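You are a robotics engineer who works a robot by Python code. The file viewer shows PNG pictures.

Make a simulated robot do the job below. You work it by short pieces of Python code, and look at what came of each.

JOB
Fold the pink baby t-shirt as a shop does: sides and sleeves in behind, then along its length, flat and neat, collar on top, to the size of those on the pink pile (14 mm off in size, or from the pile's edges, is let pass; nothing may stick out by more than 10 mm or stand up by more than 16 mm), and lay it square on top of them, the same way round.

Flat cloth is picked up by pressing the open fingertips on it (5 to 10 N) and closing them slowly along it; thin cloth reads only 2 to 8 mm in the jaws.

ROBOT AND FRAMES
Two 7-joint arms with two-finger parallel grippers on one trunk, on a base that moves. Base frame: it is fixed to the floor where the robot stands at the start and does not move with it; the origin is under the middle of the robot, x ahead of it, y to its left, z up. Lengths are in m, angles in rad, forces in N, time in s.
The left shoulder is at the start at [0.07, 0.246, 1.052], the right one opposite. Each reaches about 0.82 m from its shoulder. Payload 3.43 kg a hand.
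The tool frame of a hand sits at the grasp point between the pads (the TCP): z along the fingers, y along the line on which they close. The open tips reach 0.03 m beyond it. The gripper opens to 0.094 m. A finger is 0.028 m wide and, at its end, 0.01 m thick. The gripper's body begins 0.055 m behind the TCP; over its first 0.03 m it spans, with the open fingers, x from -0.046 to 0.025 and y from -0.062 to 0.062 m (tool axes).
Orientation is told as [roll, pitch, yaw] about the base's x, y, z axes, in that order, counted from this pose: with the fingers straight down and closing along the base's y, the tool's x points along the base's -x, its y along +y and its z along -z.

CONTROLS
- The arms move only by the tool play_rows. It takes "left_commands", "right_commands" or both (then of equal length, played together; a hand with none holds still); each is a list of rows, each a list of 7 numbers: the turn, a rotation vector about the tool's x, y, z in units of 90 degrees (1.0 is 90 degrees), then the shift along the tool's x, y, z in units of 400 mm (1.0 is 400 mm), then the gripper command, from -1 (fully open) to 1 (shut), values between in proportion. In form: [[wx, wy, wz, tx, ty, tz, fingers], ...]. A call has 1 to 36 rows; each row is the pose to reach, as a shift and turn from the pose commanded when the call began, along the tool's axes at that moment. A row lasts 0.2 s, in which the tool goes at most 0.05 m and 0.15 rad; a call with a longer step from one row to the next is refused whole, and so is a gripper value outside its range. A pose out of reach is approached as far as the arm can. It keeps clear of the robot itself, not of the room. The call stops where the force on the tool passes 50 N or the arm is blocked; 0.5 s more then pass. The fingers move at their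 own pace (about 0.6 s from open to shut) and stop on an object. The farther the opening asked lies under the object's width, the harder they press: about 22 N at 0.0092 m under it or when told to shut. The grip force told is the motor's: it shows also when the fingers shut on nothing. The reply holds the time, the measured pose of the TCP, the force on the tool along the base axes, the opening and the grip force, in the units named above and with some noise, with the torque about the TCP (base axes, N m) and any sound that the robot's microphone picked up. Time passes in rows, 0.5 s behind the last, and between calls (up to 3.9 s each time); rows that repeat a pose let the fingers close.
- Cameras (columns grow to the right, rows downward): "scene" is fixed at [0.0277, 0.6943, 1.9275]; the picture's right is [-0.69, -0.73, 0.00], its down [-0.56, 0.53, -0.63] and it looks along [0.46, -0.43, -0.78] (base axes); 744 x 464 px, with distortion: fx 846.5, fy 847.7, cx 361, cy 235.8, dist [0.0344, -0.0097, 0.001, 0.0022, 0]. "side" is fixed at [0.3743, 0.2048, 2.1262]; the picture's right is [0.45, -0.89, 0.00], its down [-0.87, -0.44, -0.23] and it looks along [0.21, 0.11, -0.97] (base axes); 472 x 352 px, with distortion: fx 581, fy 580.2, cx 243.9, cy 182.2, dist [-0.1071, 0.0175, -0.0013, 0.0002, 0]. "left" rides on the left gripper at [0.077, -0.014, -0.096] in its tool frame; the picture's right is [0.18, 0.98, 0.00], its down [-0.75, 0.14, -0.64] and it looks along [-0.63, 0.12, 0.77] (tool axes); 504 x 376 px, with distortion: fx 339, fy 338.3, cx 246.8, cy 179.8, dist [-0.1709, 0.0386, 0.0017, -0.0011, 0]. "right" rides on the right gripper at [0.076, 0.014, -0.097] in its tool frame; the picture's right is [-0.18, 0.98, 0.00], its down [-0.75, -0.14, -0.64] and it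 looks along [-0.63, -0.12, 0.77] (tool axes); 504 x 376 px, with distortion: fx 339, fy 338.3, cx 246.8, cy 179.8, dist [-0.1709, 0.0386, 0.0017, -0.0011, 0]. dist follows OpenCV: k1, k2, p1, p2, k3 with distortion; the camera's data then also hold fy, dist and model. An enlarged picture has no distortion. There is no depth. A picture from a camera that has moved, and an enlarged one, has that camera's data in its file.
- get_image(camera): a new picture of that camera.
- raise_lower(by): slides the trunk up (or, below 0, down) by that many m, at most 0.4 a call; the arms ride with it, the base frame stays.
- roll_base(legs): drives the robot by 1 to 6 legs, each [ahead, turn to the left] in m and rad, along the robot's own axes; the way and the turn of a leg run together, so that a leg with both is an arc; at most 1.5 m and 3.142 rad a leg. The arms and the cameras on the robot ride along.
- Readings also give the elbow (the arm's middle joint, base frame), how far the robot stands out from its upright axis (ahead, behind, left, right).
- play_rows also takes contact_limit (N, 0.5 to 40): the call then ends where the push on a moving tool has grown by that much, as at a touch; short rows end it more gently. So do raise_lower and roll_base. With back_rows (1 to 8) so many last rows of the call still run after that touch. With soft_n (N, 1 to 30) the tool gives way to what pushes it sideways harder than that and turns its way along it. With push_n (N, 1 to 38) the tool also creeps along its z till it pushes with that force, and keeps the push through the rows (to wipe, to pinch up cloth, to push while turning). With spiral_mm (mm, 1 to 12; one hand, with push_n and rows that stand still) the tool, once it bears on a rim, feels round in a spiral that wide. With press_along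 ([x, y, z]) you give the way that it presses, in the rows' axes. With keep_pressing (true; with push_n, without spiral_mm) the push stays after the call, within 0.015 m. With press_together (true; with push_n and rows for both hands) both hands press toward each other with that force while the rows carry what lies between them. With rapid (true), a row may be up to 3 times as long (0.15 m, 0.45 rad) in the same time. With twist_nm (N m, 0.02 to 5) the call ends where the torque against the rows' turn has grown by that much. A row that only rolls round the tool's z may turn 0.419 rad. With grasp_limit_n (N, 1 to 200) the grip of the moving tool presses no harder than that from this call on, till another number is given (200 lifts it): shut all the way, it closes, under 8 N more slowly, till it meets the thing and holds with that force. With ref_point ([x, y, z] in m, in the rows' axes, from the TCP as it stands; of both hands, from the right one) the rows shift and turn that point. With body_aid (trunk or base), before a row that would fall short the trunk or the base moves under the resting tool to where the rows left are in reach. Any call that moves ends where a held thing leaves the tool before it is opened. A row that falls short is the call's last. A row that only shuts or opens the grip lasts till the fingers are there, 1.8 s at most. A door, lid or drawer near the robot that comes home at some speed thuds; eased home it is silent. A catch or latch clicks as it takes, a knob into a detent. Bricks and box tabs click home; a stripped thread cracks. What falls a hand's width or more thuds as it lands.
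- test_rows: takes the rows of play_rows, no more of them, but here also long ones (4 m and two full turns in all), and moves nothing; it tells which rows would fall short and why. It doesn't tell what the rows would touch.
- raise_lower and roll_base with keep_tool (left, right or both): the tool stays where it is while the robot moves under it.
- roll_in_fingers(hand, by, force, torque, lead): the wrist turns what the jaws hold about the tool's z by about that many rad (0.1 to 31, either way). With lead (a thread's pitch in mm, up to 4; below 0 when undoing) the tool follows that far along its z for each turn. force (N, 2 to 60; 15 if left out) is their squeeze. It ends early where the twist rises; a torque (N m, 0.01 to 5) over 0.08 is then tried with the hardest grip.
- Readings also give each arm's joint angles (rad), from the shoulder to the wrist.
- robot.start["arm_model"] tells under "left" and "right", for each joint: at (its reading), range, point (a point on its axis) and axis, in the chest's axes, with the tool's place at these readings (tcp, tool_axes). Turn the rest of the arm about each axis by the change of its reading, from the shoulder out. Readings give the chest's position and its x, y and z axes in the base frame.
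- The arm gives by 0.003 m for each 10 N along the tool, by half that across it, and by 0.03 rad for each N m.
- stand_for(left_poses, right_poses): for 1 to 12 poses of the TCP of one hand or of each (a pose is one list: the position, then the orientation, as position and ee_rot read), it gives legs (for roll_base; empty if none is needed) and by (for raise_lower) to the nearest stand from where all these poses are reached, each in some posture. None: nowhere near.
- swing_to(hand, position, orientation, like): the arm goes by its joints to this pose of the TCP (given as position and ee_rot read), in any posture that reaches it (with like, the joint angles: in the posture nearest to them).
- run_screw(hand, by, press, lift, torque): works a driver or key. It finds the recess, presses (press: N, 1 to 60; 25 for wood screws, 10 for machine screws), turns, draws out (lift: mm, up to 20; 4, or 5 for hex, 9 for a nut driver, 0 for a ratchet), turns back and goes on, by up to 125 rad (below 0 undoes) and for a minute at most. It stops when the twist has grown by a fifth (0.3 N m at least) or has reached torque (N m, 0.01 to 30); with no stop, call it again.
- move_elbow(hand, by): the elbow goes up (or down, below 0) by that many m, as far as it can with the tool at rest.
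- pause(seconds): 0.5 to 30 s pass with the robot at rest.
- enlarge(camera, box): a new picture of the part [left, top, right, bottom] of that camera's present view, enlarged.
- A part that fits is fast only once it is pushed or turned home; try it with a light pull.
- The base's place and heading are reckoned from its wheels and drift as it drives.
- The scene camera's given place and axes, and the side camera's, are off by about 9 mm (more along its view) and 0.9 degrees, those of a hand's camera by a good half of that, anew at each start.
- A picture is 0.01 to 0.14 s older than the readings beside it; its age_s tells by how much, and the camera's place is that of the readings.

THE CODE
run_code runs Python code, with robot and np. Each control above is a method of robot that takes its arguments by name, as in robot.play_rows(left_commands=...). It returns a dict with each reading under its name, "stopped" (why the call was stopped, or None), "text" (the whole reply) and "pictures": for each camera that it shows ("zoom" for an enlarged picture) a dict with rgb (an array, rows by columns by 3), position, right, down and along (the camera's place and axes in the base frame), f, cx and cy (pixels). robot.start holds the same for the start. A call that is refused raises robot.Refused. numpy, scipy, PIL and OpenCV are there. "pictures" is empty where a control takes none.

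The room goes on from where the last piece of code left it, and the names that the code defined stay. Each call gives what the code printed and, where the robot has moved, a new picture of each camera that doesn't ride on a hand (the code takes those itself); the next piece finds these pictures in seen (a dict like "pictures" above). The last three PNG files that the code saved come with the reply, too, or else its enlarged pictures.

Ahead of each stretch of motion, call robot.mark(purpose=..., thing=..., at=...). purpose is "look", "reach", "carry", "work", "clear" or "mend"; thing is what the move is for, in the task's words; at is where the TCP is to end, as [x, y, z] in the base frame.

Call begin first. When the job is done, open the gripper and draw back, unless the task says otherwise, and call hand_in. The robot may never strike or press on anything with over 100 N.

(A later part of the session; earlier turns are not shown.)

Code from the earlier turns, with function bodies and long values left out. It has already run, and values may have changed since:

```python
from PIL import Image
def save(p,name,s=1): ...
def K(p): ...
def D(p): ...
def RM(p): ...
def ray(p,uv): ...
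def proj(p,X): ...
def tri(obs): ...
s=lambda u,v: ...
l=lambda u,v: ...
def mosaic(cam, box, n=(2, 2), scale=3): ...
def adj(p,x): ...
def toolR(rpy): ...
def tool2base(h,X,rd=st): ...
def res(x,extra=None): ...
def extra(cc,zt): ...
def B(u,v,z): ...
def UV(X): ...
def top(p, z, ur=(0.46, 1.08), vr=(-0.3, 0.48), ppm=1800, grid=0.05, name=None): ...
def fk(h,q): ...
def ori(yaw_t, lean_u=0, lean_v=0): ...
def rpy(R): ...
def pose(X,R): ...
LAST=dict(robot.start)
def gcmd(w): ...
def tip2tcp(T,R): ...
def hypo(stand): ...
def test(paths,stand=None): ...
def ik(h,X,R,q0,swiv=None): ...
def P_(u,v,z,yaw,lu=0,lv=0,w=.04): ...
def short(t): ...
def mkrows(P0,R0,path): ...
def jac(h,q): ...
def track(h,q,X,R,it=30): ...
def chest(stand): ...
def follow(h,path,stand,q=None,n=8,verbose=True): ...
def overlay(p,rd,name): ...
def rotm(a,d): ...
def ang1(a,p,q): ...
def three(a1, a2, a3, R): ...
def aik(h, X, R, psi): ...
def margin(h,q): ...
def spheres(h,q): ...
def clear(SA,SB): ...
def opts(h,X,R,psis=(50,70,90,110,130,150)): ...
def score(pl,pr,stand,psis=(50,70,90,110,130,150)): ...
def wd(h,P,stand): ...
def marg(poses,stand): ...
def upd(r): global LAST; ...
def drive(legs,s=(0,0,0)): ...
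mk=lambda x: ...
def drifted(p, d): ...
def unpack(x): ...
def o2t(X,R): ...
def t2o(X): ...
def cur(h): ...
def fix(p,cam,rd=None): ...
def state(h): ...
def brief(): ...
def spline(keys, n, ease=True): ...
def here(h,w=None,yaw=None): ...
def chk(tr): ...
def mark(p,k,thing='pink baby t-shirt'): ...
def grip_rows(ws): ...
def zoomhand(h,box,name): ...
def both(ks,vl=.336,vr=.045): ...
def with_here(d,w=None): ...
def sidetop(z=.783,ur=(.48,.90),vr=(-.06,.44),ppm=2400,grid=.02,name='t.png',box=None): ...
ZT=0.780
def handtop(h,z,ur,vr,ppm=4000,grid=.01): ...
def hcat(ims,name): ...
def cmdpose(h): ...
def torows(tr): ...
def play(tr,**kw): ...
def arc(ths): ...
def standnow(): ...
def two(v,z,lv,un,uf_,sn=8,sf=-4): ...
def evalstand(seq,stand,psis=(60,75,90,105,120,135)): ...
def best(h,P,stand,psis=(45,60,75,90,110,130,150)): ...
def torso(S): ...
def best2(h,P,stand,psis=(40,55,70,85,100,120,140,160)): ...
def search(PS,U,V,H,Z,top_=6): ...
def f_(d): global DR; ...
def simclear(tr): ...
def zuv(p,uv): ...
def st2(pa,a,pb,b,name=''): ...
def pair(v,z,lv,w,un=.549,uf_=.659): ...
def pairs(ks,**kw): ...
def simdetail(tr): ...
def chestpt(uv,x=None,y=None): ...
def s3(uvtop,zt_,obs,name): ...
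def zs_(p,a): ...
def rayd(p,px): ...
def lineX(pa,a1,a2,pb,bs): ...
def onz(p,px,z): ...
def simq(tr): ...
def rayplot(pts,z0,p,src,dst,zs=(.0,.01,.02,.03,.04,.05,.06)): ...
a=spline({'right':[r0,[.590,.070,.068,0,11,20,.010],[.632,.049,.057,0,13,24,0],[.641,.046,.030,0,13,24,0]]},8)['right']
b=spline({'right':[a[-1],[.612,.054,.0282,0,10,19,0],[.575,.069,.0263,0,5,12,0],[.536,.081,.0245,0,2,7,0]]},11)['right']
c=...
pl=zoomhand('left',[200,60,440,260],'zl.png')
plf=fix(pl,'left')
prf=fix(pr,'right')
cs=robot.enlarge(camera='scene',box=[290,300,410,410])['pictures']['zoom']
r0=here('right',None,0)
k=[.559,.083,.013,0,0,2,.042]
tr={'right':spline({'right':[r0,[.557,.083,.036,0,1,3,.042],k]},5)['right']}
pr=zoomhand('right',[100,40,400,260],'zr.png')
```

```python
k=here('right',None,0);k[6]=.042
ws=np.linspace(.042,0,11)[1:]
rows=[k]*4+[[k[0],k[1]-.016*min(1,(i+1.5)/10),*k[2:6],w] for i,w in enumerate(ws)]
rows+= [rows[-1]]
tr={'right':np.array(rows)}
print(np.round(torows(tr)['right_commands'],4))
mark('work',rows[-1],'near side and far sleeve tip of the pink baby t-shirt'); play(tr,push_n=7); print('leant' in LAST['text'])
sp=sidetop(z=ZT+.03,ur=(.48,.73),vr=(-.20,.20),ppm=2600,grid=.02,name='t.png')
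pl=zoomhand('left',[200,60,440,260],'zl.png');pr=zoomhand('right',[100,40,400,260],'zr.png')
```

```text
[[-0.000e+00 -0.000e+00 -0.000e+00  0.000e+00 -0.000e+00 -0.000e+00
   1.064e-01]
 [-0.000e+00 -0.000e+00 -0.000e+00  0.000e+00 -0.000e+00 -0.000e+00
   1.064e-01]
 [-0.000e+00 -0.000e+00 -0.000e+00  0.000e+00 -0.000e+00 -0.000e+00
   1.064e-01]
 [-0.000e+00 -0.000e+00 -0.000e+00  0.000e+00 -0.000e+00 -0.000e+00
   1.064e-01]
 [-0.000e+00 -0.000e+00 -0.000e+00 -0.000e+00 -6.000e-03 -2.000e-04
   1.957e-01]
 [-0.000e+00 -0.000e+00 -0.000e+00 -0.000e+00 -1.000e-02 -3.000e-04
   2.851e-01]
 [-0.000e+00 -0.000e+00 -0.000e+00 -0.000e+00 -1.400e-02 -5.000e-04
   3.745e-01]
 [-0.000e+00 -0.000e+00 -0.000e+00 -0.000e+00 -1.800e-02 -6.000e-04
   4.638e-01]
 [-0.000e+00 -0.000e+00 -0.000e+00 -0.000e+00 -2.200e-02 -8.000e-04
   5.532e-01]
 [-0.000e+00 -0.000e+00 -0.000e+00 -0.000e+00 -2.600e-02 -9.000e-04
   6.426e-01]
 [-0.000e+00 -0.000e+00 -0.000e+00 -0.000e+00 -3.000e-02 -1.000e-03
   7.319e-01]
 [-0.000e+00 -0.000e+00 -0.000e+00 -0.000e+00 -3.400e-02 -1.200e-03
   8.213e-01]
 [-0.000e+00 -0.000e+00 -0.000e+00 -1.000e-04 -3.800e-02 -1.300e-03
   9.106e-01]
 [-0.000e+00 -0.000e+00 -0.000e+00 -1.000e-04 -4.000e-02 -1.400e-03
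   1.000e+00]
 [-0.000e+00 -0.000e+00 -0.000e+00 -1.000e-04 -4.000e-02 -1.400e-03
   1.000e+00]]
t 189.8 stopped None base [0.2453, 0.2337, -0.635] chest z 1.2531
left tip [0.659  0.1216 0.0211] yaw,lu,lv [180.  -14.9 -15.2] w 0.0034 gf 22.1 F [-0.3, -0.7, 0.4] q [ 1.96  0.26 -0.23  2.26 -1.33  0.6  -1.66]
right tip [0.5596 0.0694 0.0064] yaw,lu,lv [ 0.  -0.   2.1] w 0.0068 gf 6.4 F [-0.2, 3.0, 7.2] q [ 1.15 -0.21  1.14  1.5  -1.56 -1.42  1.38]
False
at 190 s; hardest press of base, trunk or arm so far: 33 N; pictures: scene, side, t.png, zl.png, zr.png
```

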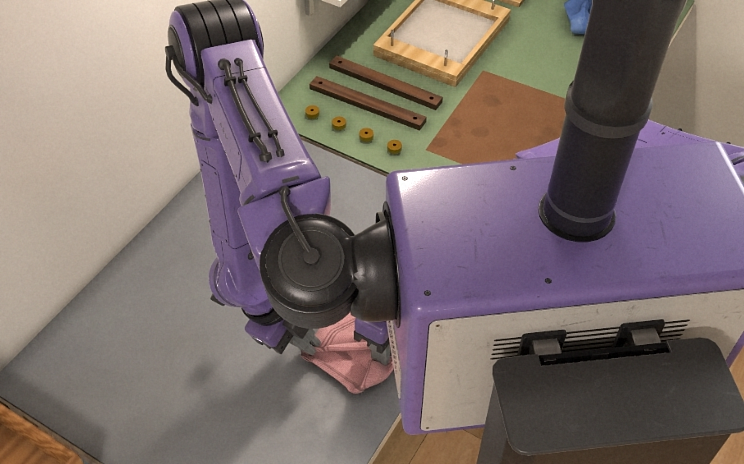

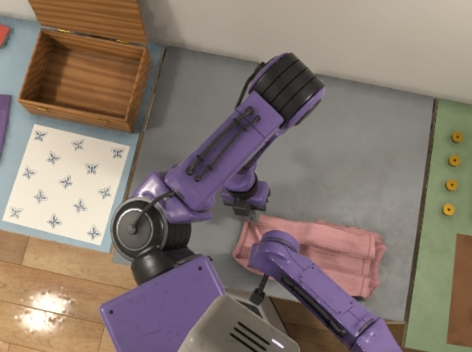

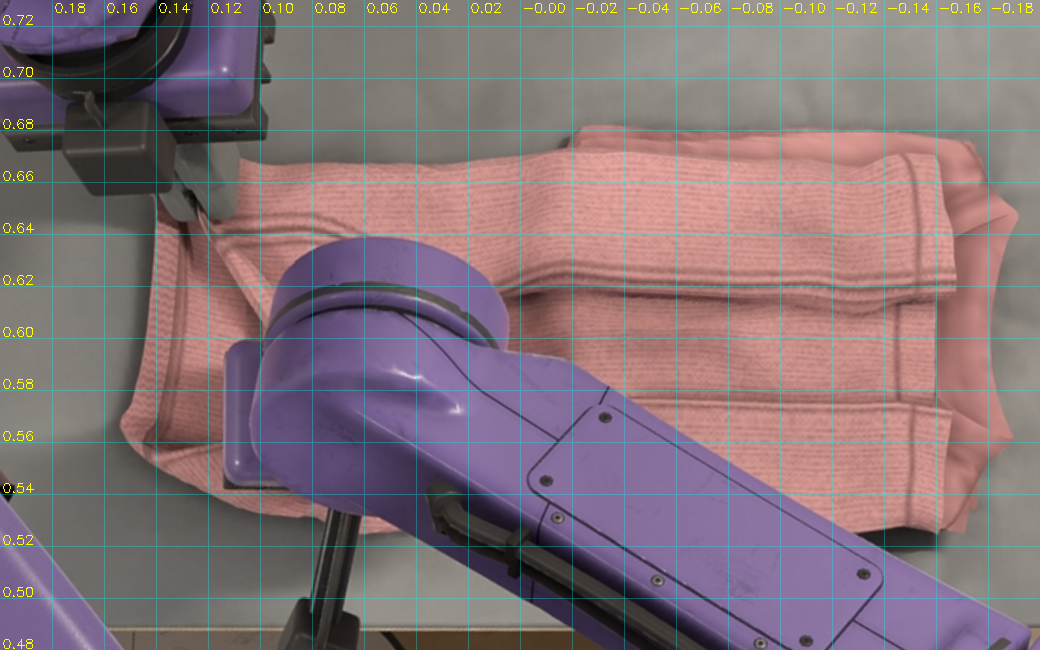

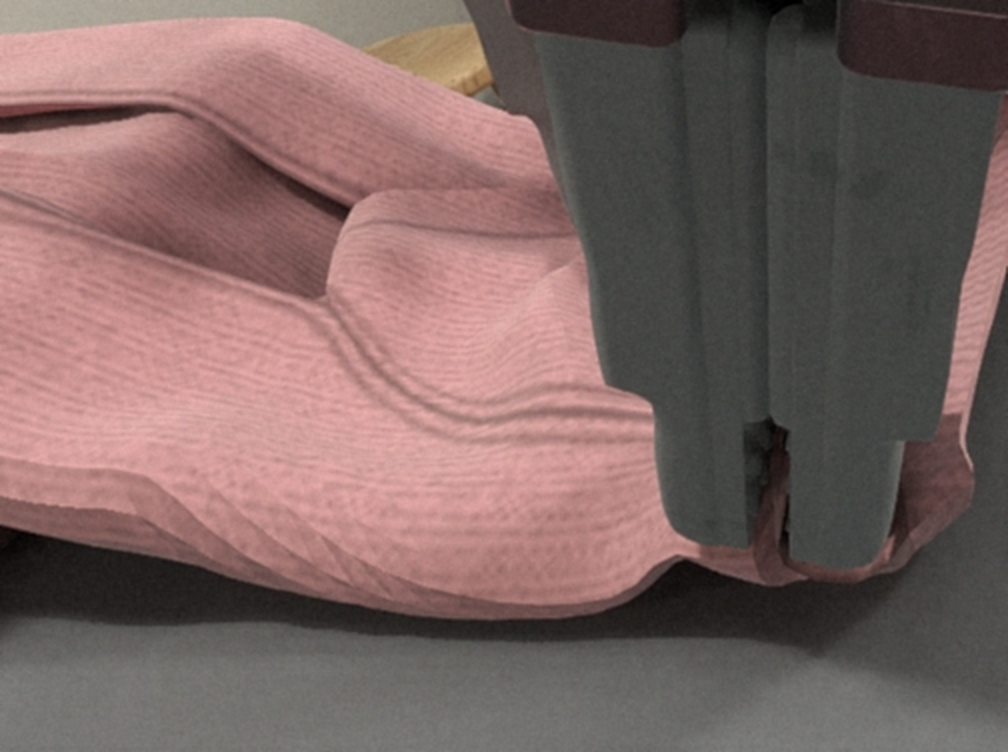

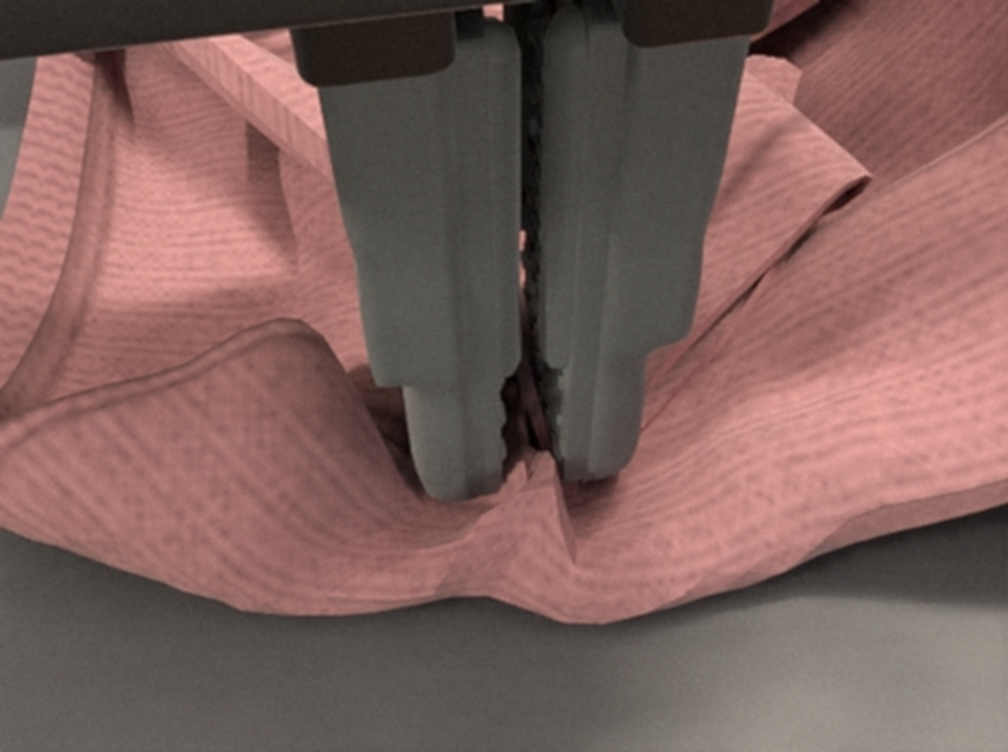

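```python
KL=[[.658,.122,.070,-180,-11,-10,0],[.657,.095,.130,-180,-8,-3,0],[.657,.045,.172,-180,-7,4,0],[.657,-.010,.182,-180,-7,11,0],[.657,-.060,.166,-180,-7,18,0],[.658,-.098,.130,-180,-7,26,0],[.658,-.114,.095,-180,-7,32,0]]
KR=[[.560,.070,.055,0,3,4,0],[.560,.052,.092,0,5,8,0],[.560,.022,.118,0,6,13,0],[.560,-.008,.125,0,6,19,0],[.560,-.035,.118,0,6,26,0],[.560,-.053,.102,0,6,34,0],[.560,-.061,.087,0,6,40,0]]
full=spline(with_here({'left':KL,'right':KR},0),24)
print(chk(full));print(simclear(full));print(min(x[1][1] for x in simq(full)))
print([round(float(np.linalg.norm(a[:3]-b[:3])),3) for a,b in zip(full['left'],full['right'])])
```

```text
OK | left_ step 0.022 m 0.046 rad | right step 0.014 m 0.045 rad
[33, 32, 31, 30, 30, 29, 28, 28, 28, 28, 29, 31, 32, 34, 33, 31, 30, 30, 29, 30, 30, 30, 30, 31]
-0.2
[0.113, 0.112, 0.112, 0.112, 0.112, 0.112, 0.112, 0.113, 0.113, 0.113, 0.114, 0.113, 0.113, 0.112, 0.112, 0.112, 0.111, 0.111, 0.111, 0.111, 0.111, 0.111, 0.112, 0.112]
at 190 s; hardest press of base, trunk or arm so far: 33 N; pictures: scene, side
```

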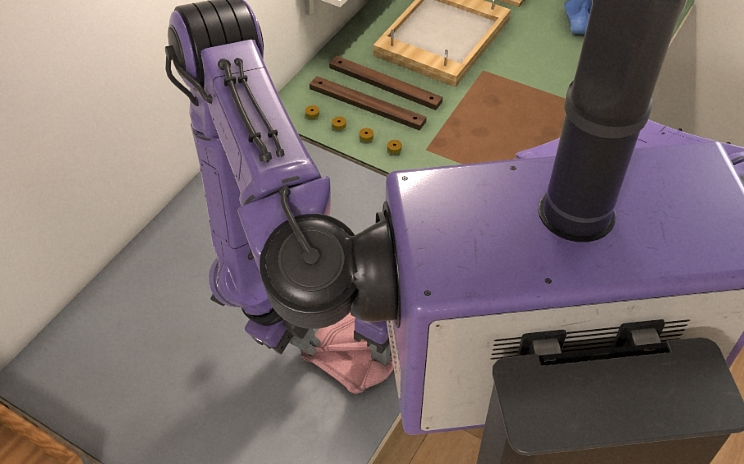

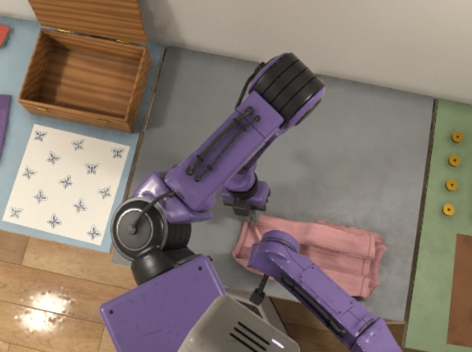

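```python
tr=spline(with_here({'left':KL[:2],'right':KR[:2]},0),8)
mark('work',tr['right'][-1]); play(tr); print('leant' in LAST['text'])
pl=zoomhand('left',[150,20,480,280],'zl.png');pr=zoomhand('right',[40,20,380,280],'zr.png')
```

```text
t 192.1 stopped None base [0.2453, 0.2337, -0.635] chest z 1.2534
left tip [0.6579 0.0941 0.1298] yaw,lu,lv [-180.    -8.3   -2.8] w 0.0034 gf 21.9 F [-0.2, 0.3, -0.2] q [ 2.5   0.42 -0.04  2.48 -1.24 -0.22 -1.18]
right tip [0.5597 0.0495 0.0943] yaw,lu,lv [-0.  5.  8.] w 0.0061 gf 4.8 F [0.2, 1.8, -0.4] q [ 1.31 -0.02  1.28  1.8  -1.49 -1.42  1.4 ]
False
at 192 s; hardest press of base, trunk or arm so far: 33 N; pictures: scene, side, zl.png, zr.png
```

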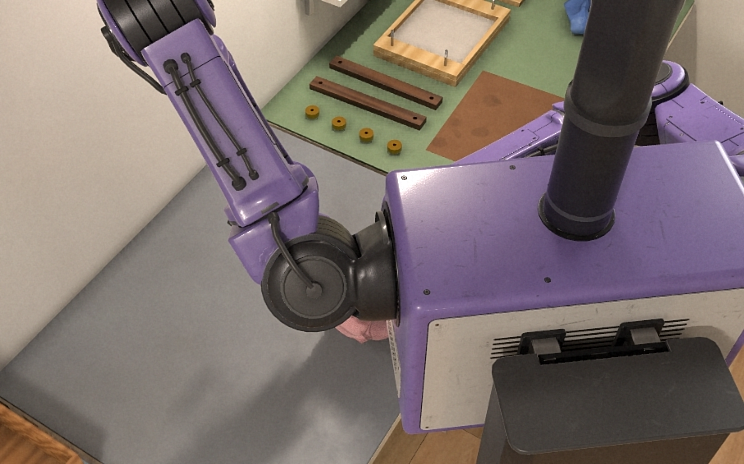

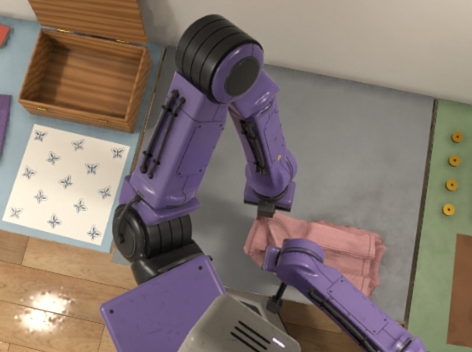

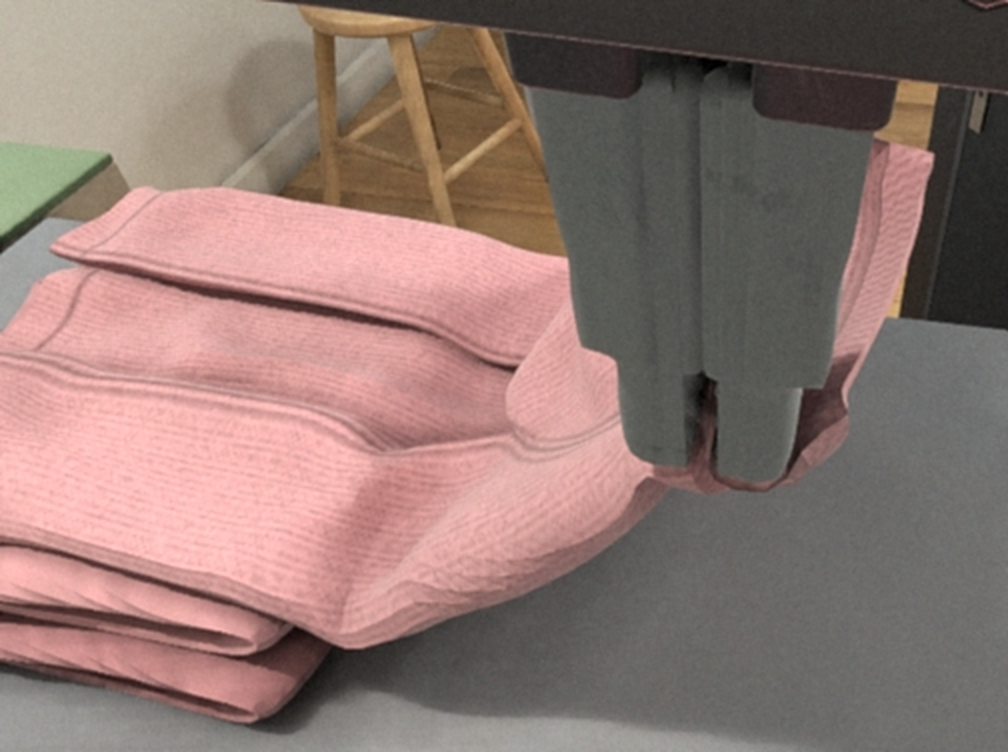

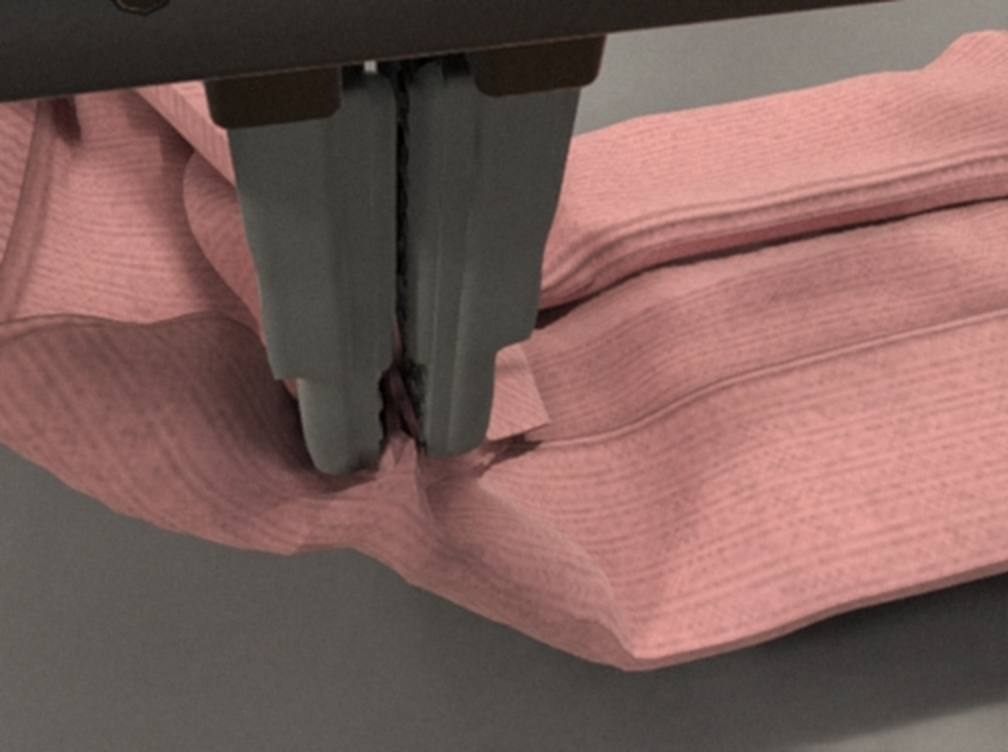

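```python
KL=[[.657,.045,.172,-180,-7,6,0],[.657,-.010,.183,-180,-7,16,0],[.657,-.060,.167,-180,-7,26,0],[.658,-.097,.131,-180,-7,35,0],[.658,-.112,.098,-180,-7,41,0]]
KR=[[.560,.022,.118,0,6,16,0],[.560,-.008,.125,0,6,28,0],[.560,-.034,.118,0,6,42,0],[.560,-.051,.103,0,6,53,0],[.560,-.058,.090,0,6,59,0]]
full=spline(with_here({'left':KL,'right':KR},0),16)
print(chk(full));print(simclear(full))
for x in simq(full)[3::4]: print(x)
print([round(float(np.linalg.norm(a[:3]-b[:3])),3) for a,b in zip(full['left'],full['right'])])
# lowest links of the right arm at the end, in table axes
q=np.array(simq(full)[-1][1]);S=spheres('right',q);cp=np.array(LAST['chest position']);ca=np.array(LAST['chest axes'])
for s in S[[6,10,14,15,16,17,18,21]]: print((UV(cp+s[:3]@ca)-[0,0,ZT]).round(3),s[3])
```

```text
OK | left_ step 0.024 m 0.069 rad | right step 0.014 m 0.090 rad
[29, 29, 29, 29, 30, 30, 31, 32, 32, 32, 33, 33, 32, 31, 30, 29]
([2.54, 0.48, 0.19, 2.39, -0.84, -0.64, -1.19], [1.3, 0.12, 1.35, 1.86, -1.44, -1.36, 1.27])
([2.3, 0.28, 0.47, 1.96, -0.38, -1.13, -1.14], [1.18, 0.35, 1.49, 1.8, -1.19, -1.27, 0.84])
([1.96, 0.01, 0.51, 1.4, -0.09, -1.55, -1.07], [1.0, 0.41, 1.62, 1.56, -0.83, -1.34, 0.42])
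([1.66, -0.15, 0.46, 0.95, 0.07, -1.87, -0.99], [0.91, 0.38, 1.67, 1.37, -0.65, -1.44, 0.26])
[0.113, 0.114, 0.114, 0.114, 0.113, 0.113, 0.113, 0.113, 0.112, 0.112, 0.112, 0.112, 0.112, 0.112, 0.112, 0.112]
[ 0.224 -0.268  0.304] 0.065
[ 0.419 -0.266  0.235] 0.043
[ 0.544 -0.249  0.202] 0.043
[ 0.544 -0.249  0.202] 0.053
[ 0.549 -0.206  0.176] 0.042
[ 0.565 -0.167  0.118] 0.038
[ 0.562 -0.192  0.133] 0.038
[ 0.473 -0.164  0.152] 0.025
at 192 s; hardest press of base, trunk or arm so far: 33 N; pictures: scene, side
```

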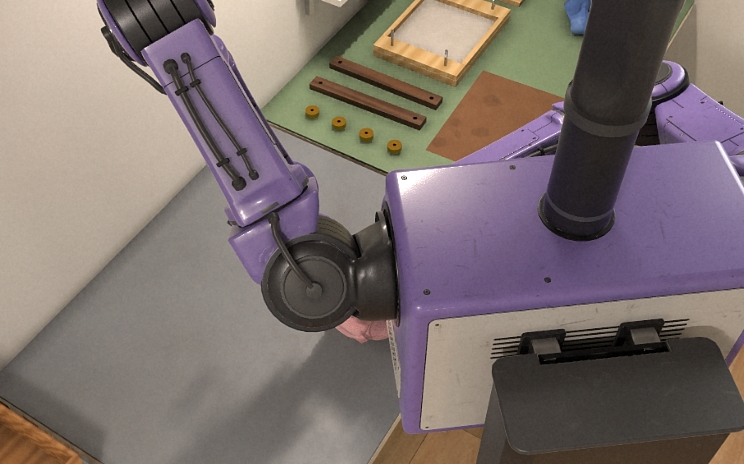

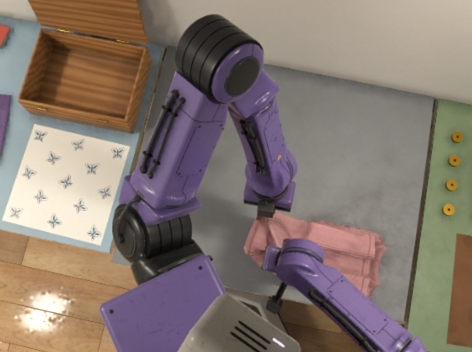

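```python
tr=spline(with_here({'left':KL[:4],'right':KR[:4]},0),14)
assert chk(tr).startswith('OK')
mark('work',tr['right'][-1]); play(tr); print('leant' in LAST['text'])
sp=sidetop(z=ZT+.06,ur=(.48,.73),vr=(-.24,.04),ppm=3200,grid=.02,name='t.png')
pl=zoomhand('left',[60,0,400,260],'zl.png'); pr=zoomhand('right',[100,0,440,260],'zr.png')
```

```text
t 195.7 stopped None base [0.2453, 0.2337, -0.635] chest z 1.2539
left tip [ 0.6573 -0.0972  0.1309] yaw,lu,lv [179.9  -6.8  34.8] w 0.003 gf 21.9 F [-0.6, 1.0, 2.1] q [ 1.88 -0.04  0.49  1.28 -0.04 -1.63 -1.06]
right tip [ 0.5596 -0.051   0.1037] yaw,lu,lv [ 0.1  6.  52.6] w 0.0061 gf 4.5 F [-0.2, 0.7, -1.2] q [ 0.97  0.41  1.64  1.51 -0.78 -1.36  0.36]
False
at 196 s; hardest press of base, trunk or arm so far: 33 N; pictures: scene, side, t.png, zl.png, zr.png
```

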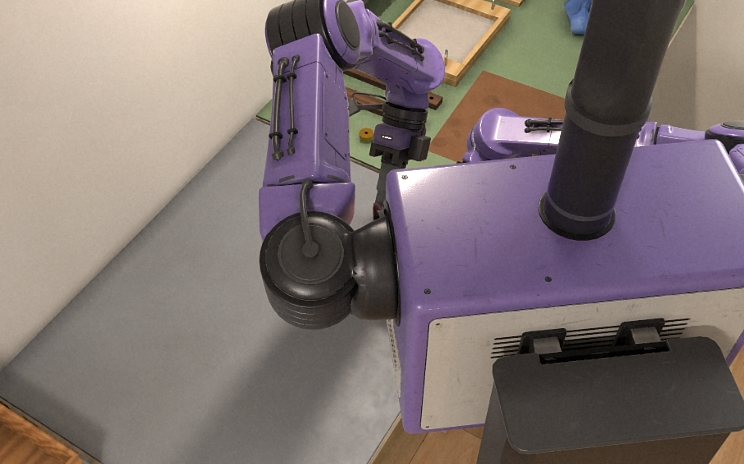

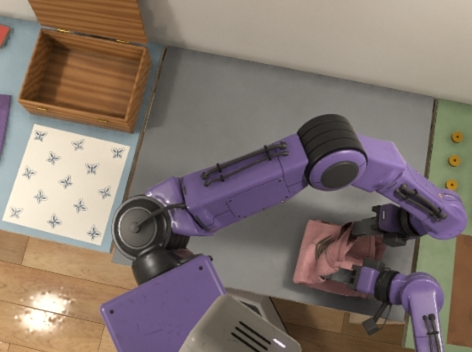

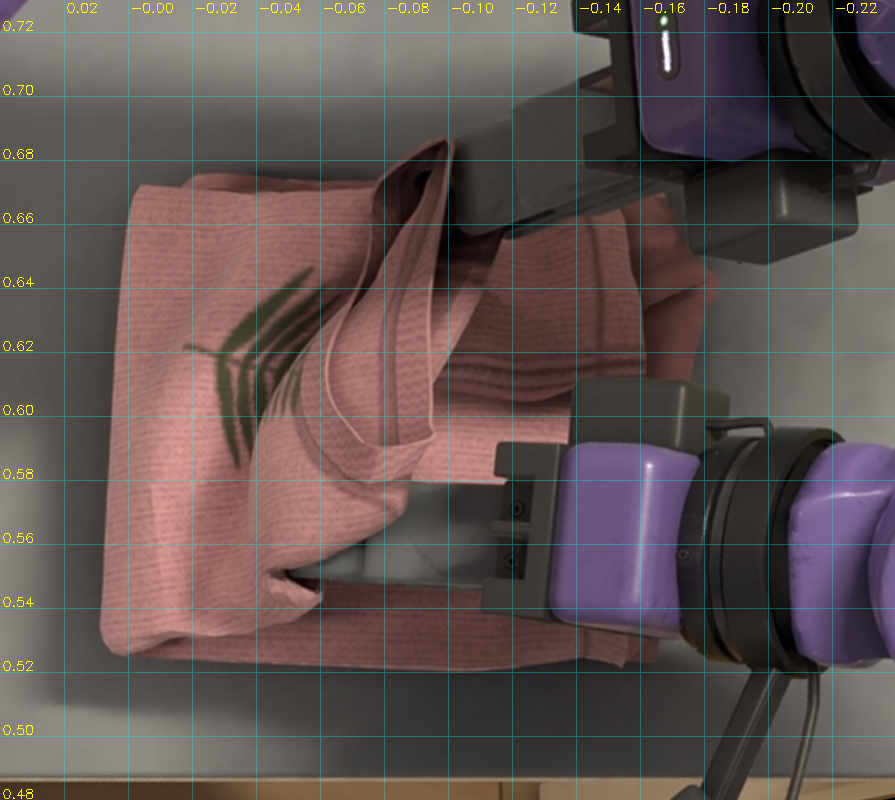

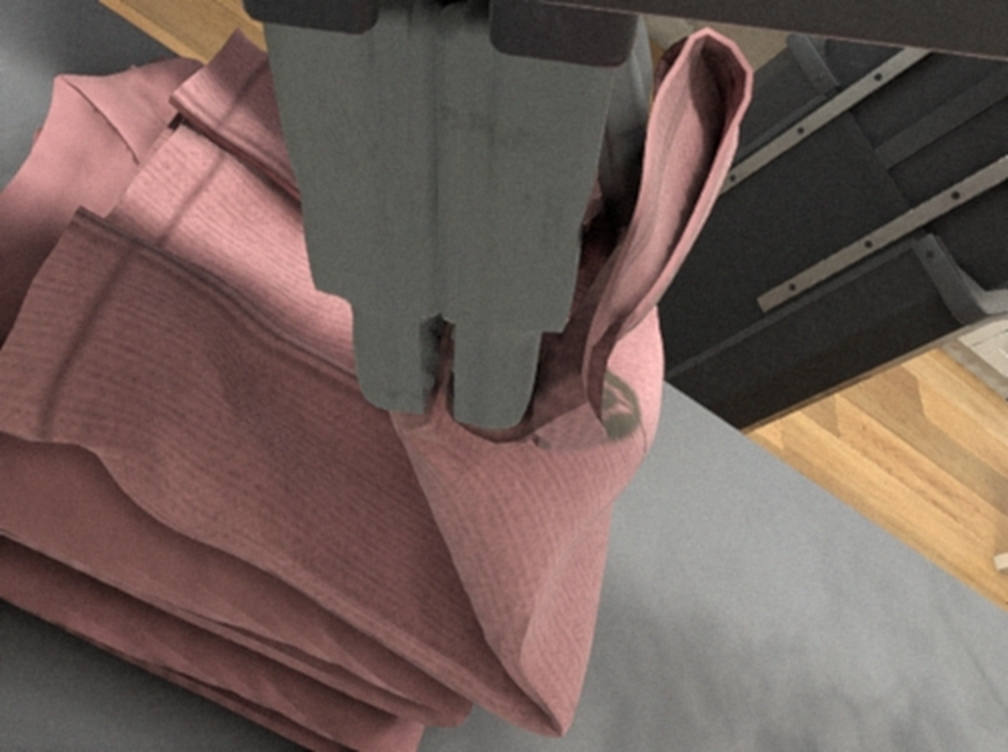

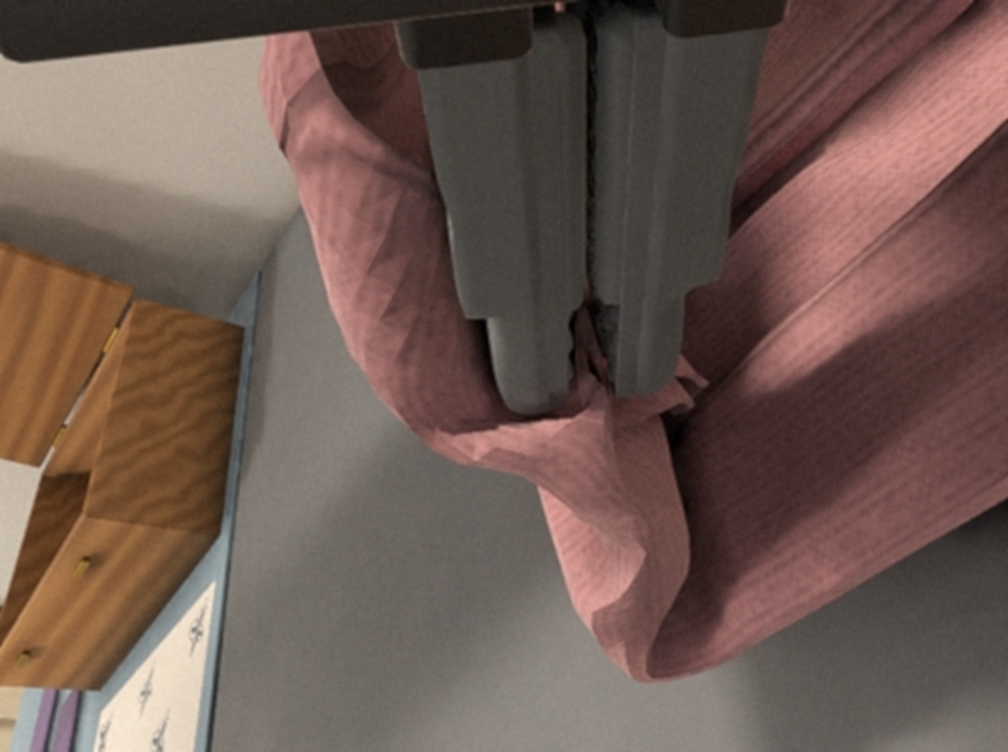

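```python
KL=[[.658,-.110,.108,-180,-7,38,0],[.658,-.118,.088,-180,-7,40,0]]
KR=[[.558,-.066,.093,0,6,57,0],[.556,-.077,.083,0,5,60,0]]
tr=spline(with_here({'left':KL,'right':KR},0),6)
print(chk(tr),simclear(tr));assert chk(tr).startswith('OK')
mark('work',tr['right'][-1]); play(tr); print('leant' in LAST['text'])
sp=sidetop(z=ZT+.06,ur=(.48,.73),vr=(-.24,.04),ppm=3200,grid=.02,name='t.png')
pl=zoomhand('left',[60,0,400,260],'zl.png'); pr=zoomhand('right',[100,0,440,260],'zr.png')
```

```text
OK | left_ step 0.011 m 0.020 rad | right step 0.008 m 0.028 rad [31, 32, 33, 33, 32, 31]
t 197.6 stopped None base [0.2453, 0.2337, -0.635] chest z 1.2532
left tip [ 0.6585 -0.1176  0.0881] yaw,lu,lv [-179.9   -7.    40. ] w 0.003 gf 21.7 F [-0.5, 1.0, 2.3] q [ 1.63 -0.16  0.45  0.91  0.07 -1.86 -1.01]
right tip [ 0.5568 -0.0764  0.0828] yaw,lu,lv [-0.3  5.1 60.3] w 0.0061 gf 4.5 F [-0.5, 1.1, -1.2] q [ 0.9   0.37  1.69  1.29 -0.59 -1.52  0.22]
False
at 198 s; hardest press of base, trunk or arm so far: 33 N; pictures: scene, side, t.png, zl.png, zr.png
```

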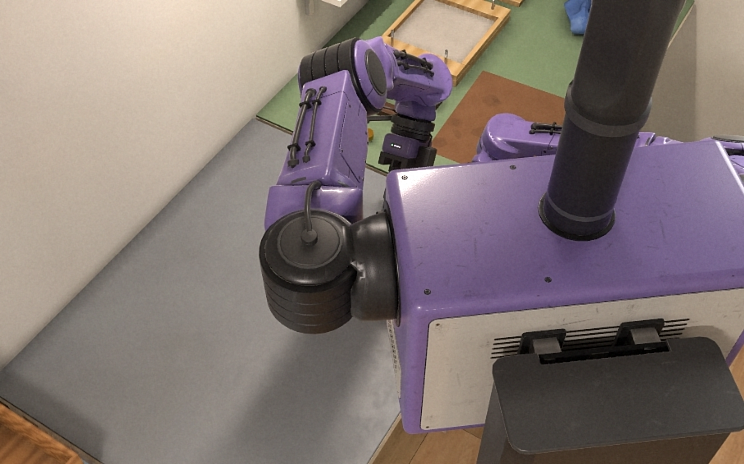

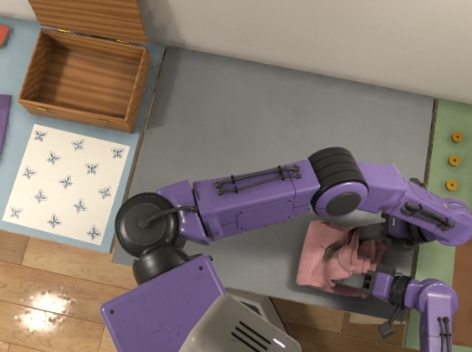

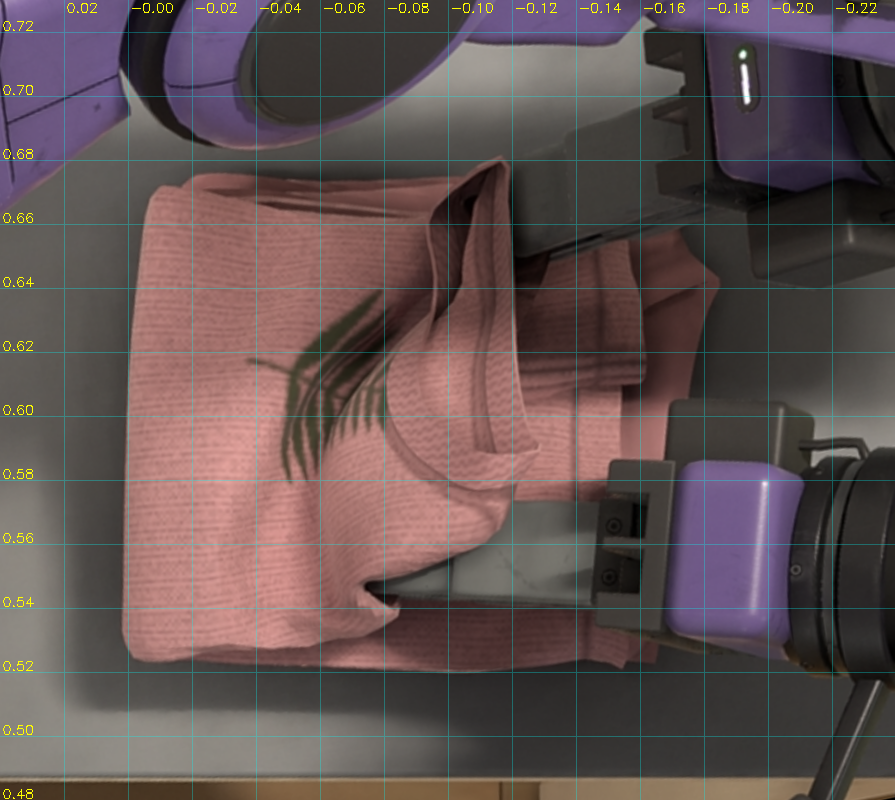

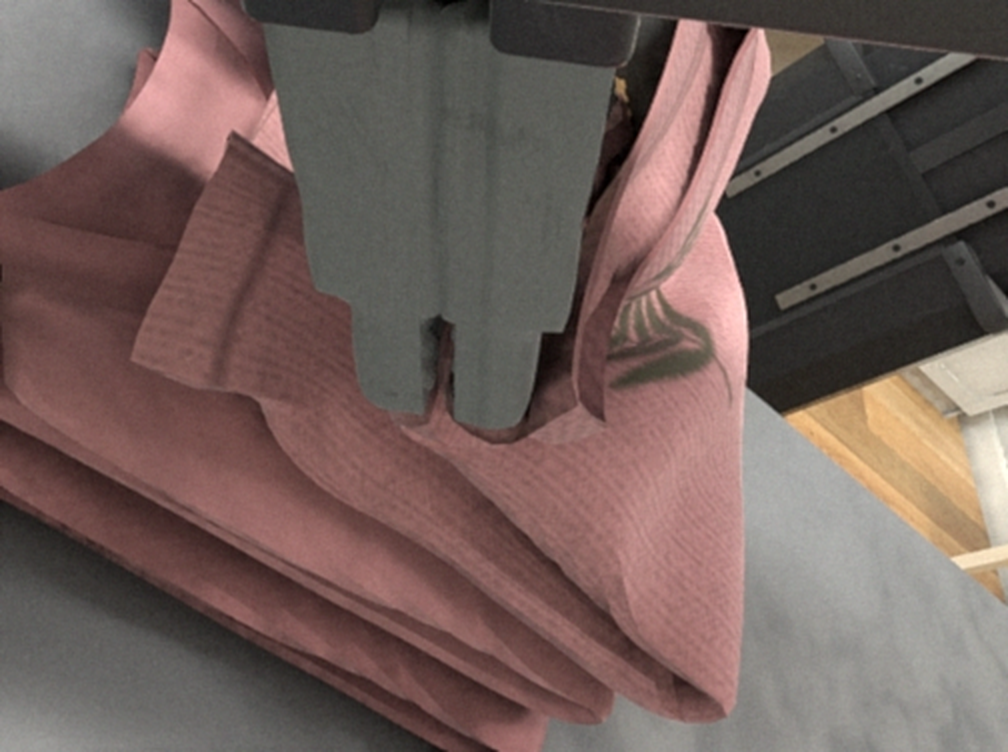

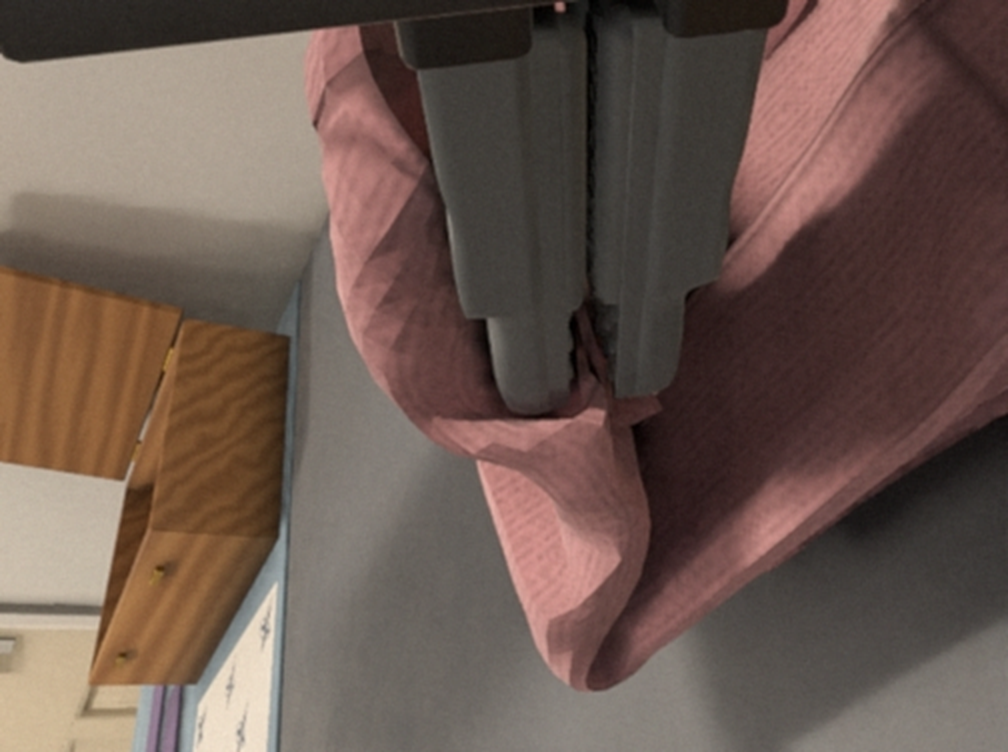

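```python
KL=[[.660,-.123,.072,-180,-7,40,0]]
KR=[[.5605,-.090,.078,0,4,62,0]]
tr=spline(with_here({'left':KL,'right':KR},0),4)
print(chk(tr),simclear(tr));assert chk(tr).startswith('OK')
mark('work',tr['right'][-1]); play(tr); print('leant' in LAST['text'])
sp=sidetop(z=ZT+.06,ur=(.48,.73),vr=(-.24,.04),ppm=3200,grid=.02,name='t.png')
pl=zoomhand('left',[60,0,400,260],'zl.png'); pr=zoomhand('right',[100,0,440,260],'zr.png')
```

```text
OK | left_ step 0.005 m 0.000 rad | right step 0.005 m 0.011 rad [30, 28, 26, 25]
t 198.9 stopped None base [0.2453, 0.2337, -0.635] chest z 1.2532
left tip [ 0.6599 -0.1227  0.0724] yaw,lu,lv [-180.    -7.    39.9] w 0.003 gf 22.3 F [-0.4, 1.2, 2.3] q [ 1.56 -0.18  0.44  0.8   0.07 -1.89 -1.02]
right tip [ 0.5602 -0.0901  0.0776] yaw,lu,lv [-0.1  3.8 61.7] w 0.0061 gf 4.2 F [0.1, 0.1, -1.2] q [ 0.92  0.32  1.69  1.17 -0.52 -1.61  0.19]
False
at 199 s; hardest press of base, trunk or arm so far: 33 N; pictures: scene, side, t.png, zl.png, zr.png
```

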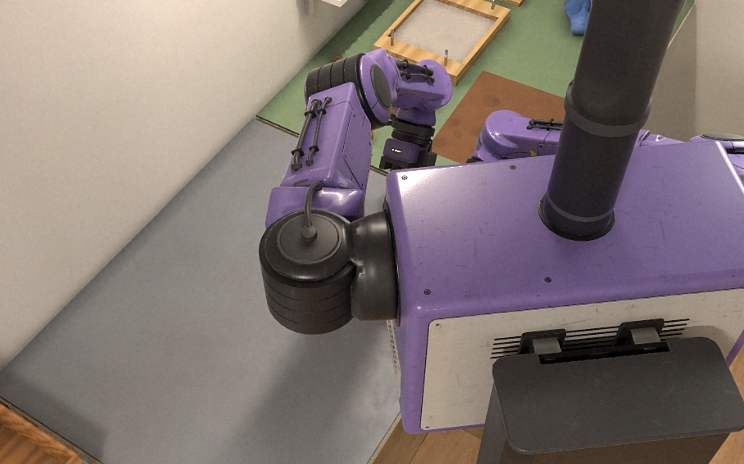

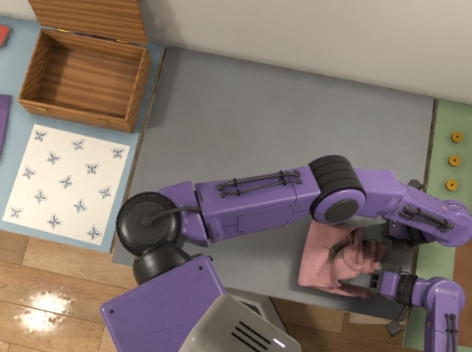

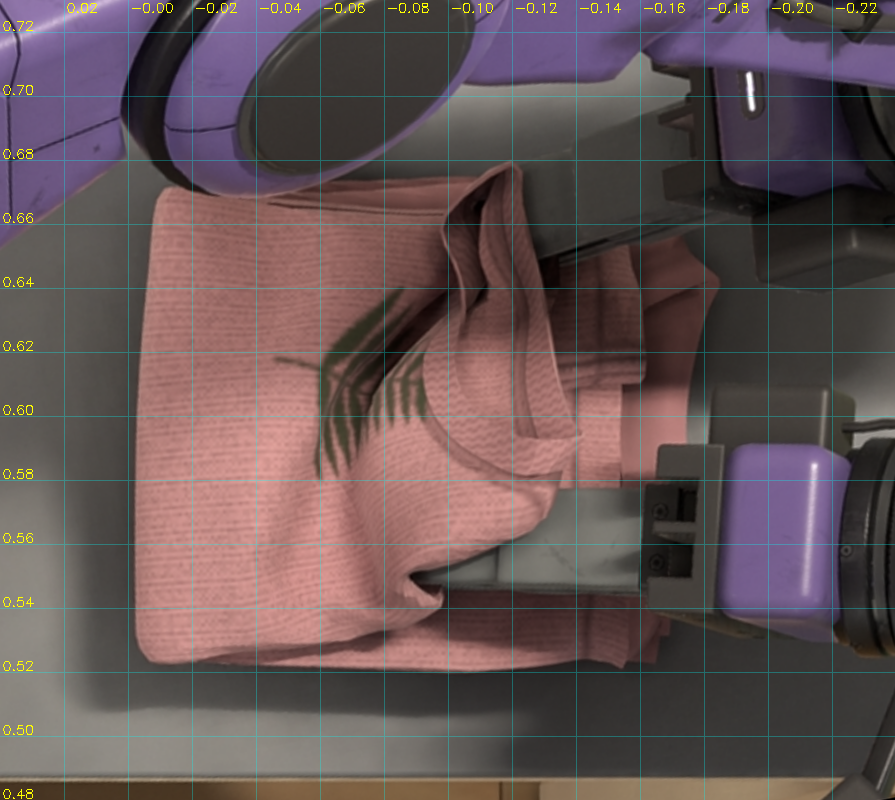

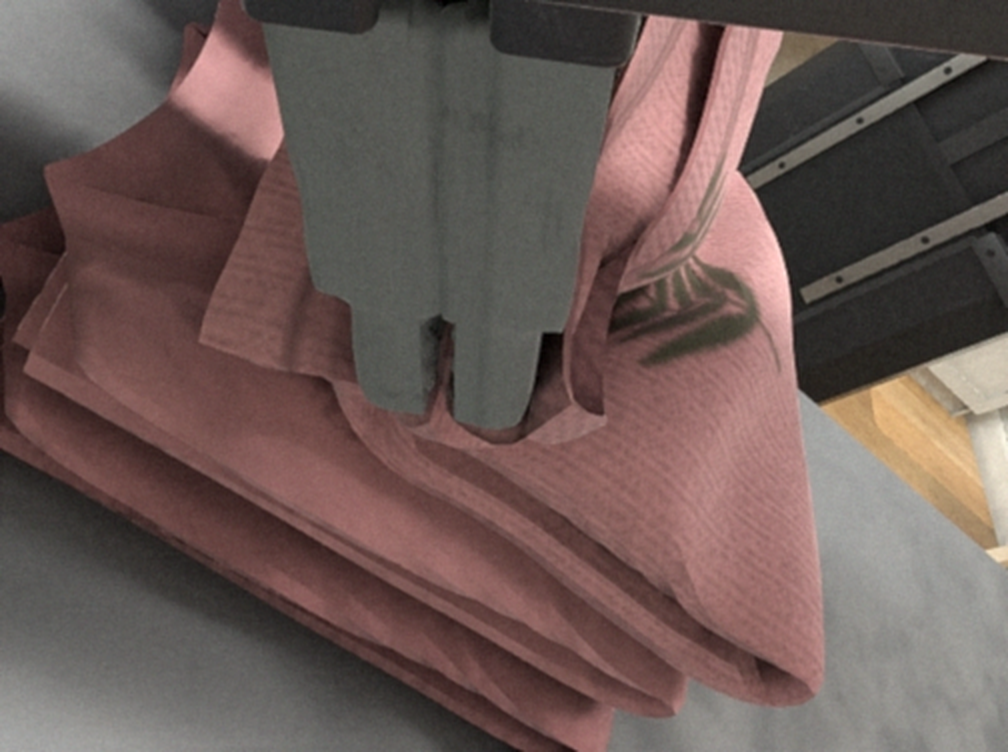

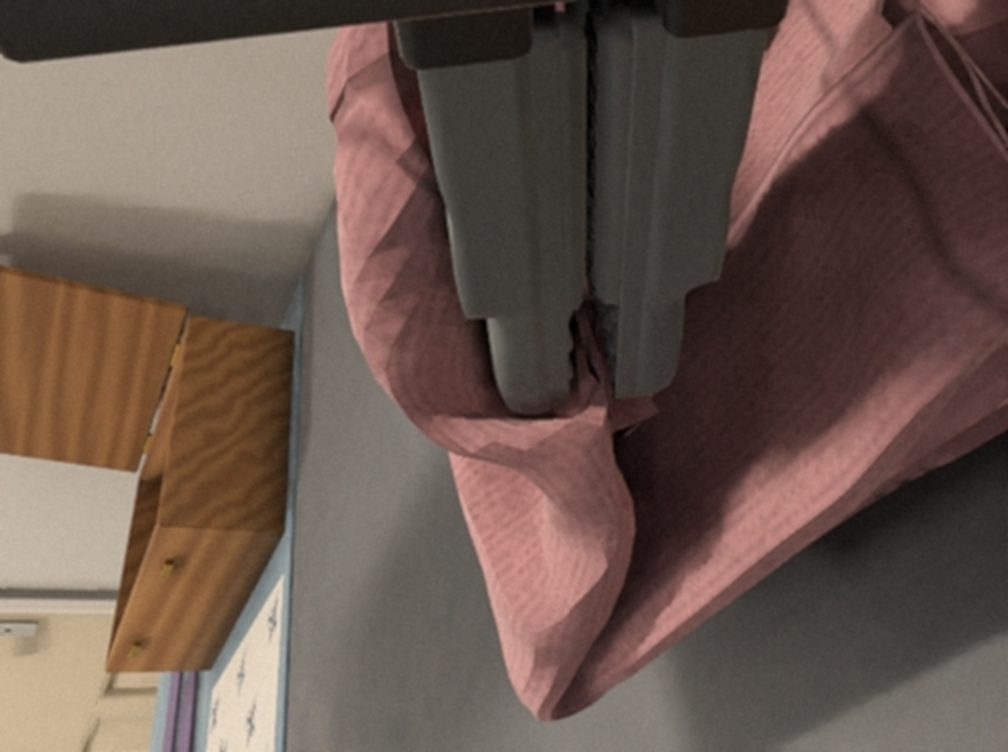

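```python
r0=here('right',None,0)
rel=[[.5605,-.090,.080,0,4,62,.018],[.5605,-.090,.083,0,4,62,.029]]
t=spline({'right':[rel[-1],[.560,-.115,.085,0,4,62,.029],[.558,-.145,.083,0,4,62,.020],[.556,-.185,.082,0,4,60,.012]]},9)['right']
tr={'right':np.vstack([rel,t])}
print(chk(tr),simclear(tr));assert chk(tr).startswith('OK') and min(simclear(tr))>15
mark('clear',t[-1]); play(tr); print('leant' in LAST['text'])
sp=sidetop(z=ZT+.06,ur=(.48,.73),vr=(-.24,.04),ppm=3200,grid=.02,name='t.png')
pl=zoomhand('left',[60,0,400,260],'zl.png'); pr=zoomhand('right',[130,0,504,260],'zr.png')
```

```text
OK | right step 0.014 m 0.011 rad [24, 23, 23, 25, 27, 27, 28, 29, 31, 33, 34]
t 201.6 stopped None base [0.2453, 0.2337, -0.635] chest z 1.2528
left tip [ 0.6599 -0.1229  0.0721] yaw,lu,lv [-180.    -7.    39.9] w 0.003 gf 21.7 F [-0.4, 1.4, 2.2] q [ 1.56 -0.18  0.44  0.8   0.07 -1.89 -1.02]
right tip [ 0.5556 -0.1853  0.0814] yaw,lu,lv [ 0.2  4.  60.3] w 0.0129 gf 0.1 F [0.8, 0.5, -1.7] q [ 1.    0.28  1.71  0.86 -0.36 -1.89  0.15]
False
at 205 s; hardest press of base, trunk or arm so far: 33 N; pictures: scene, side, t.png, zl.png, zr.png
```

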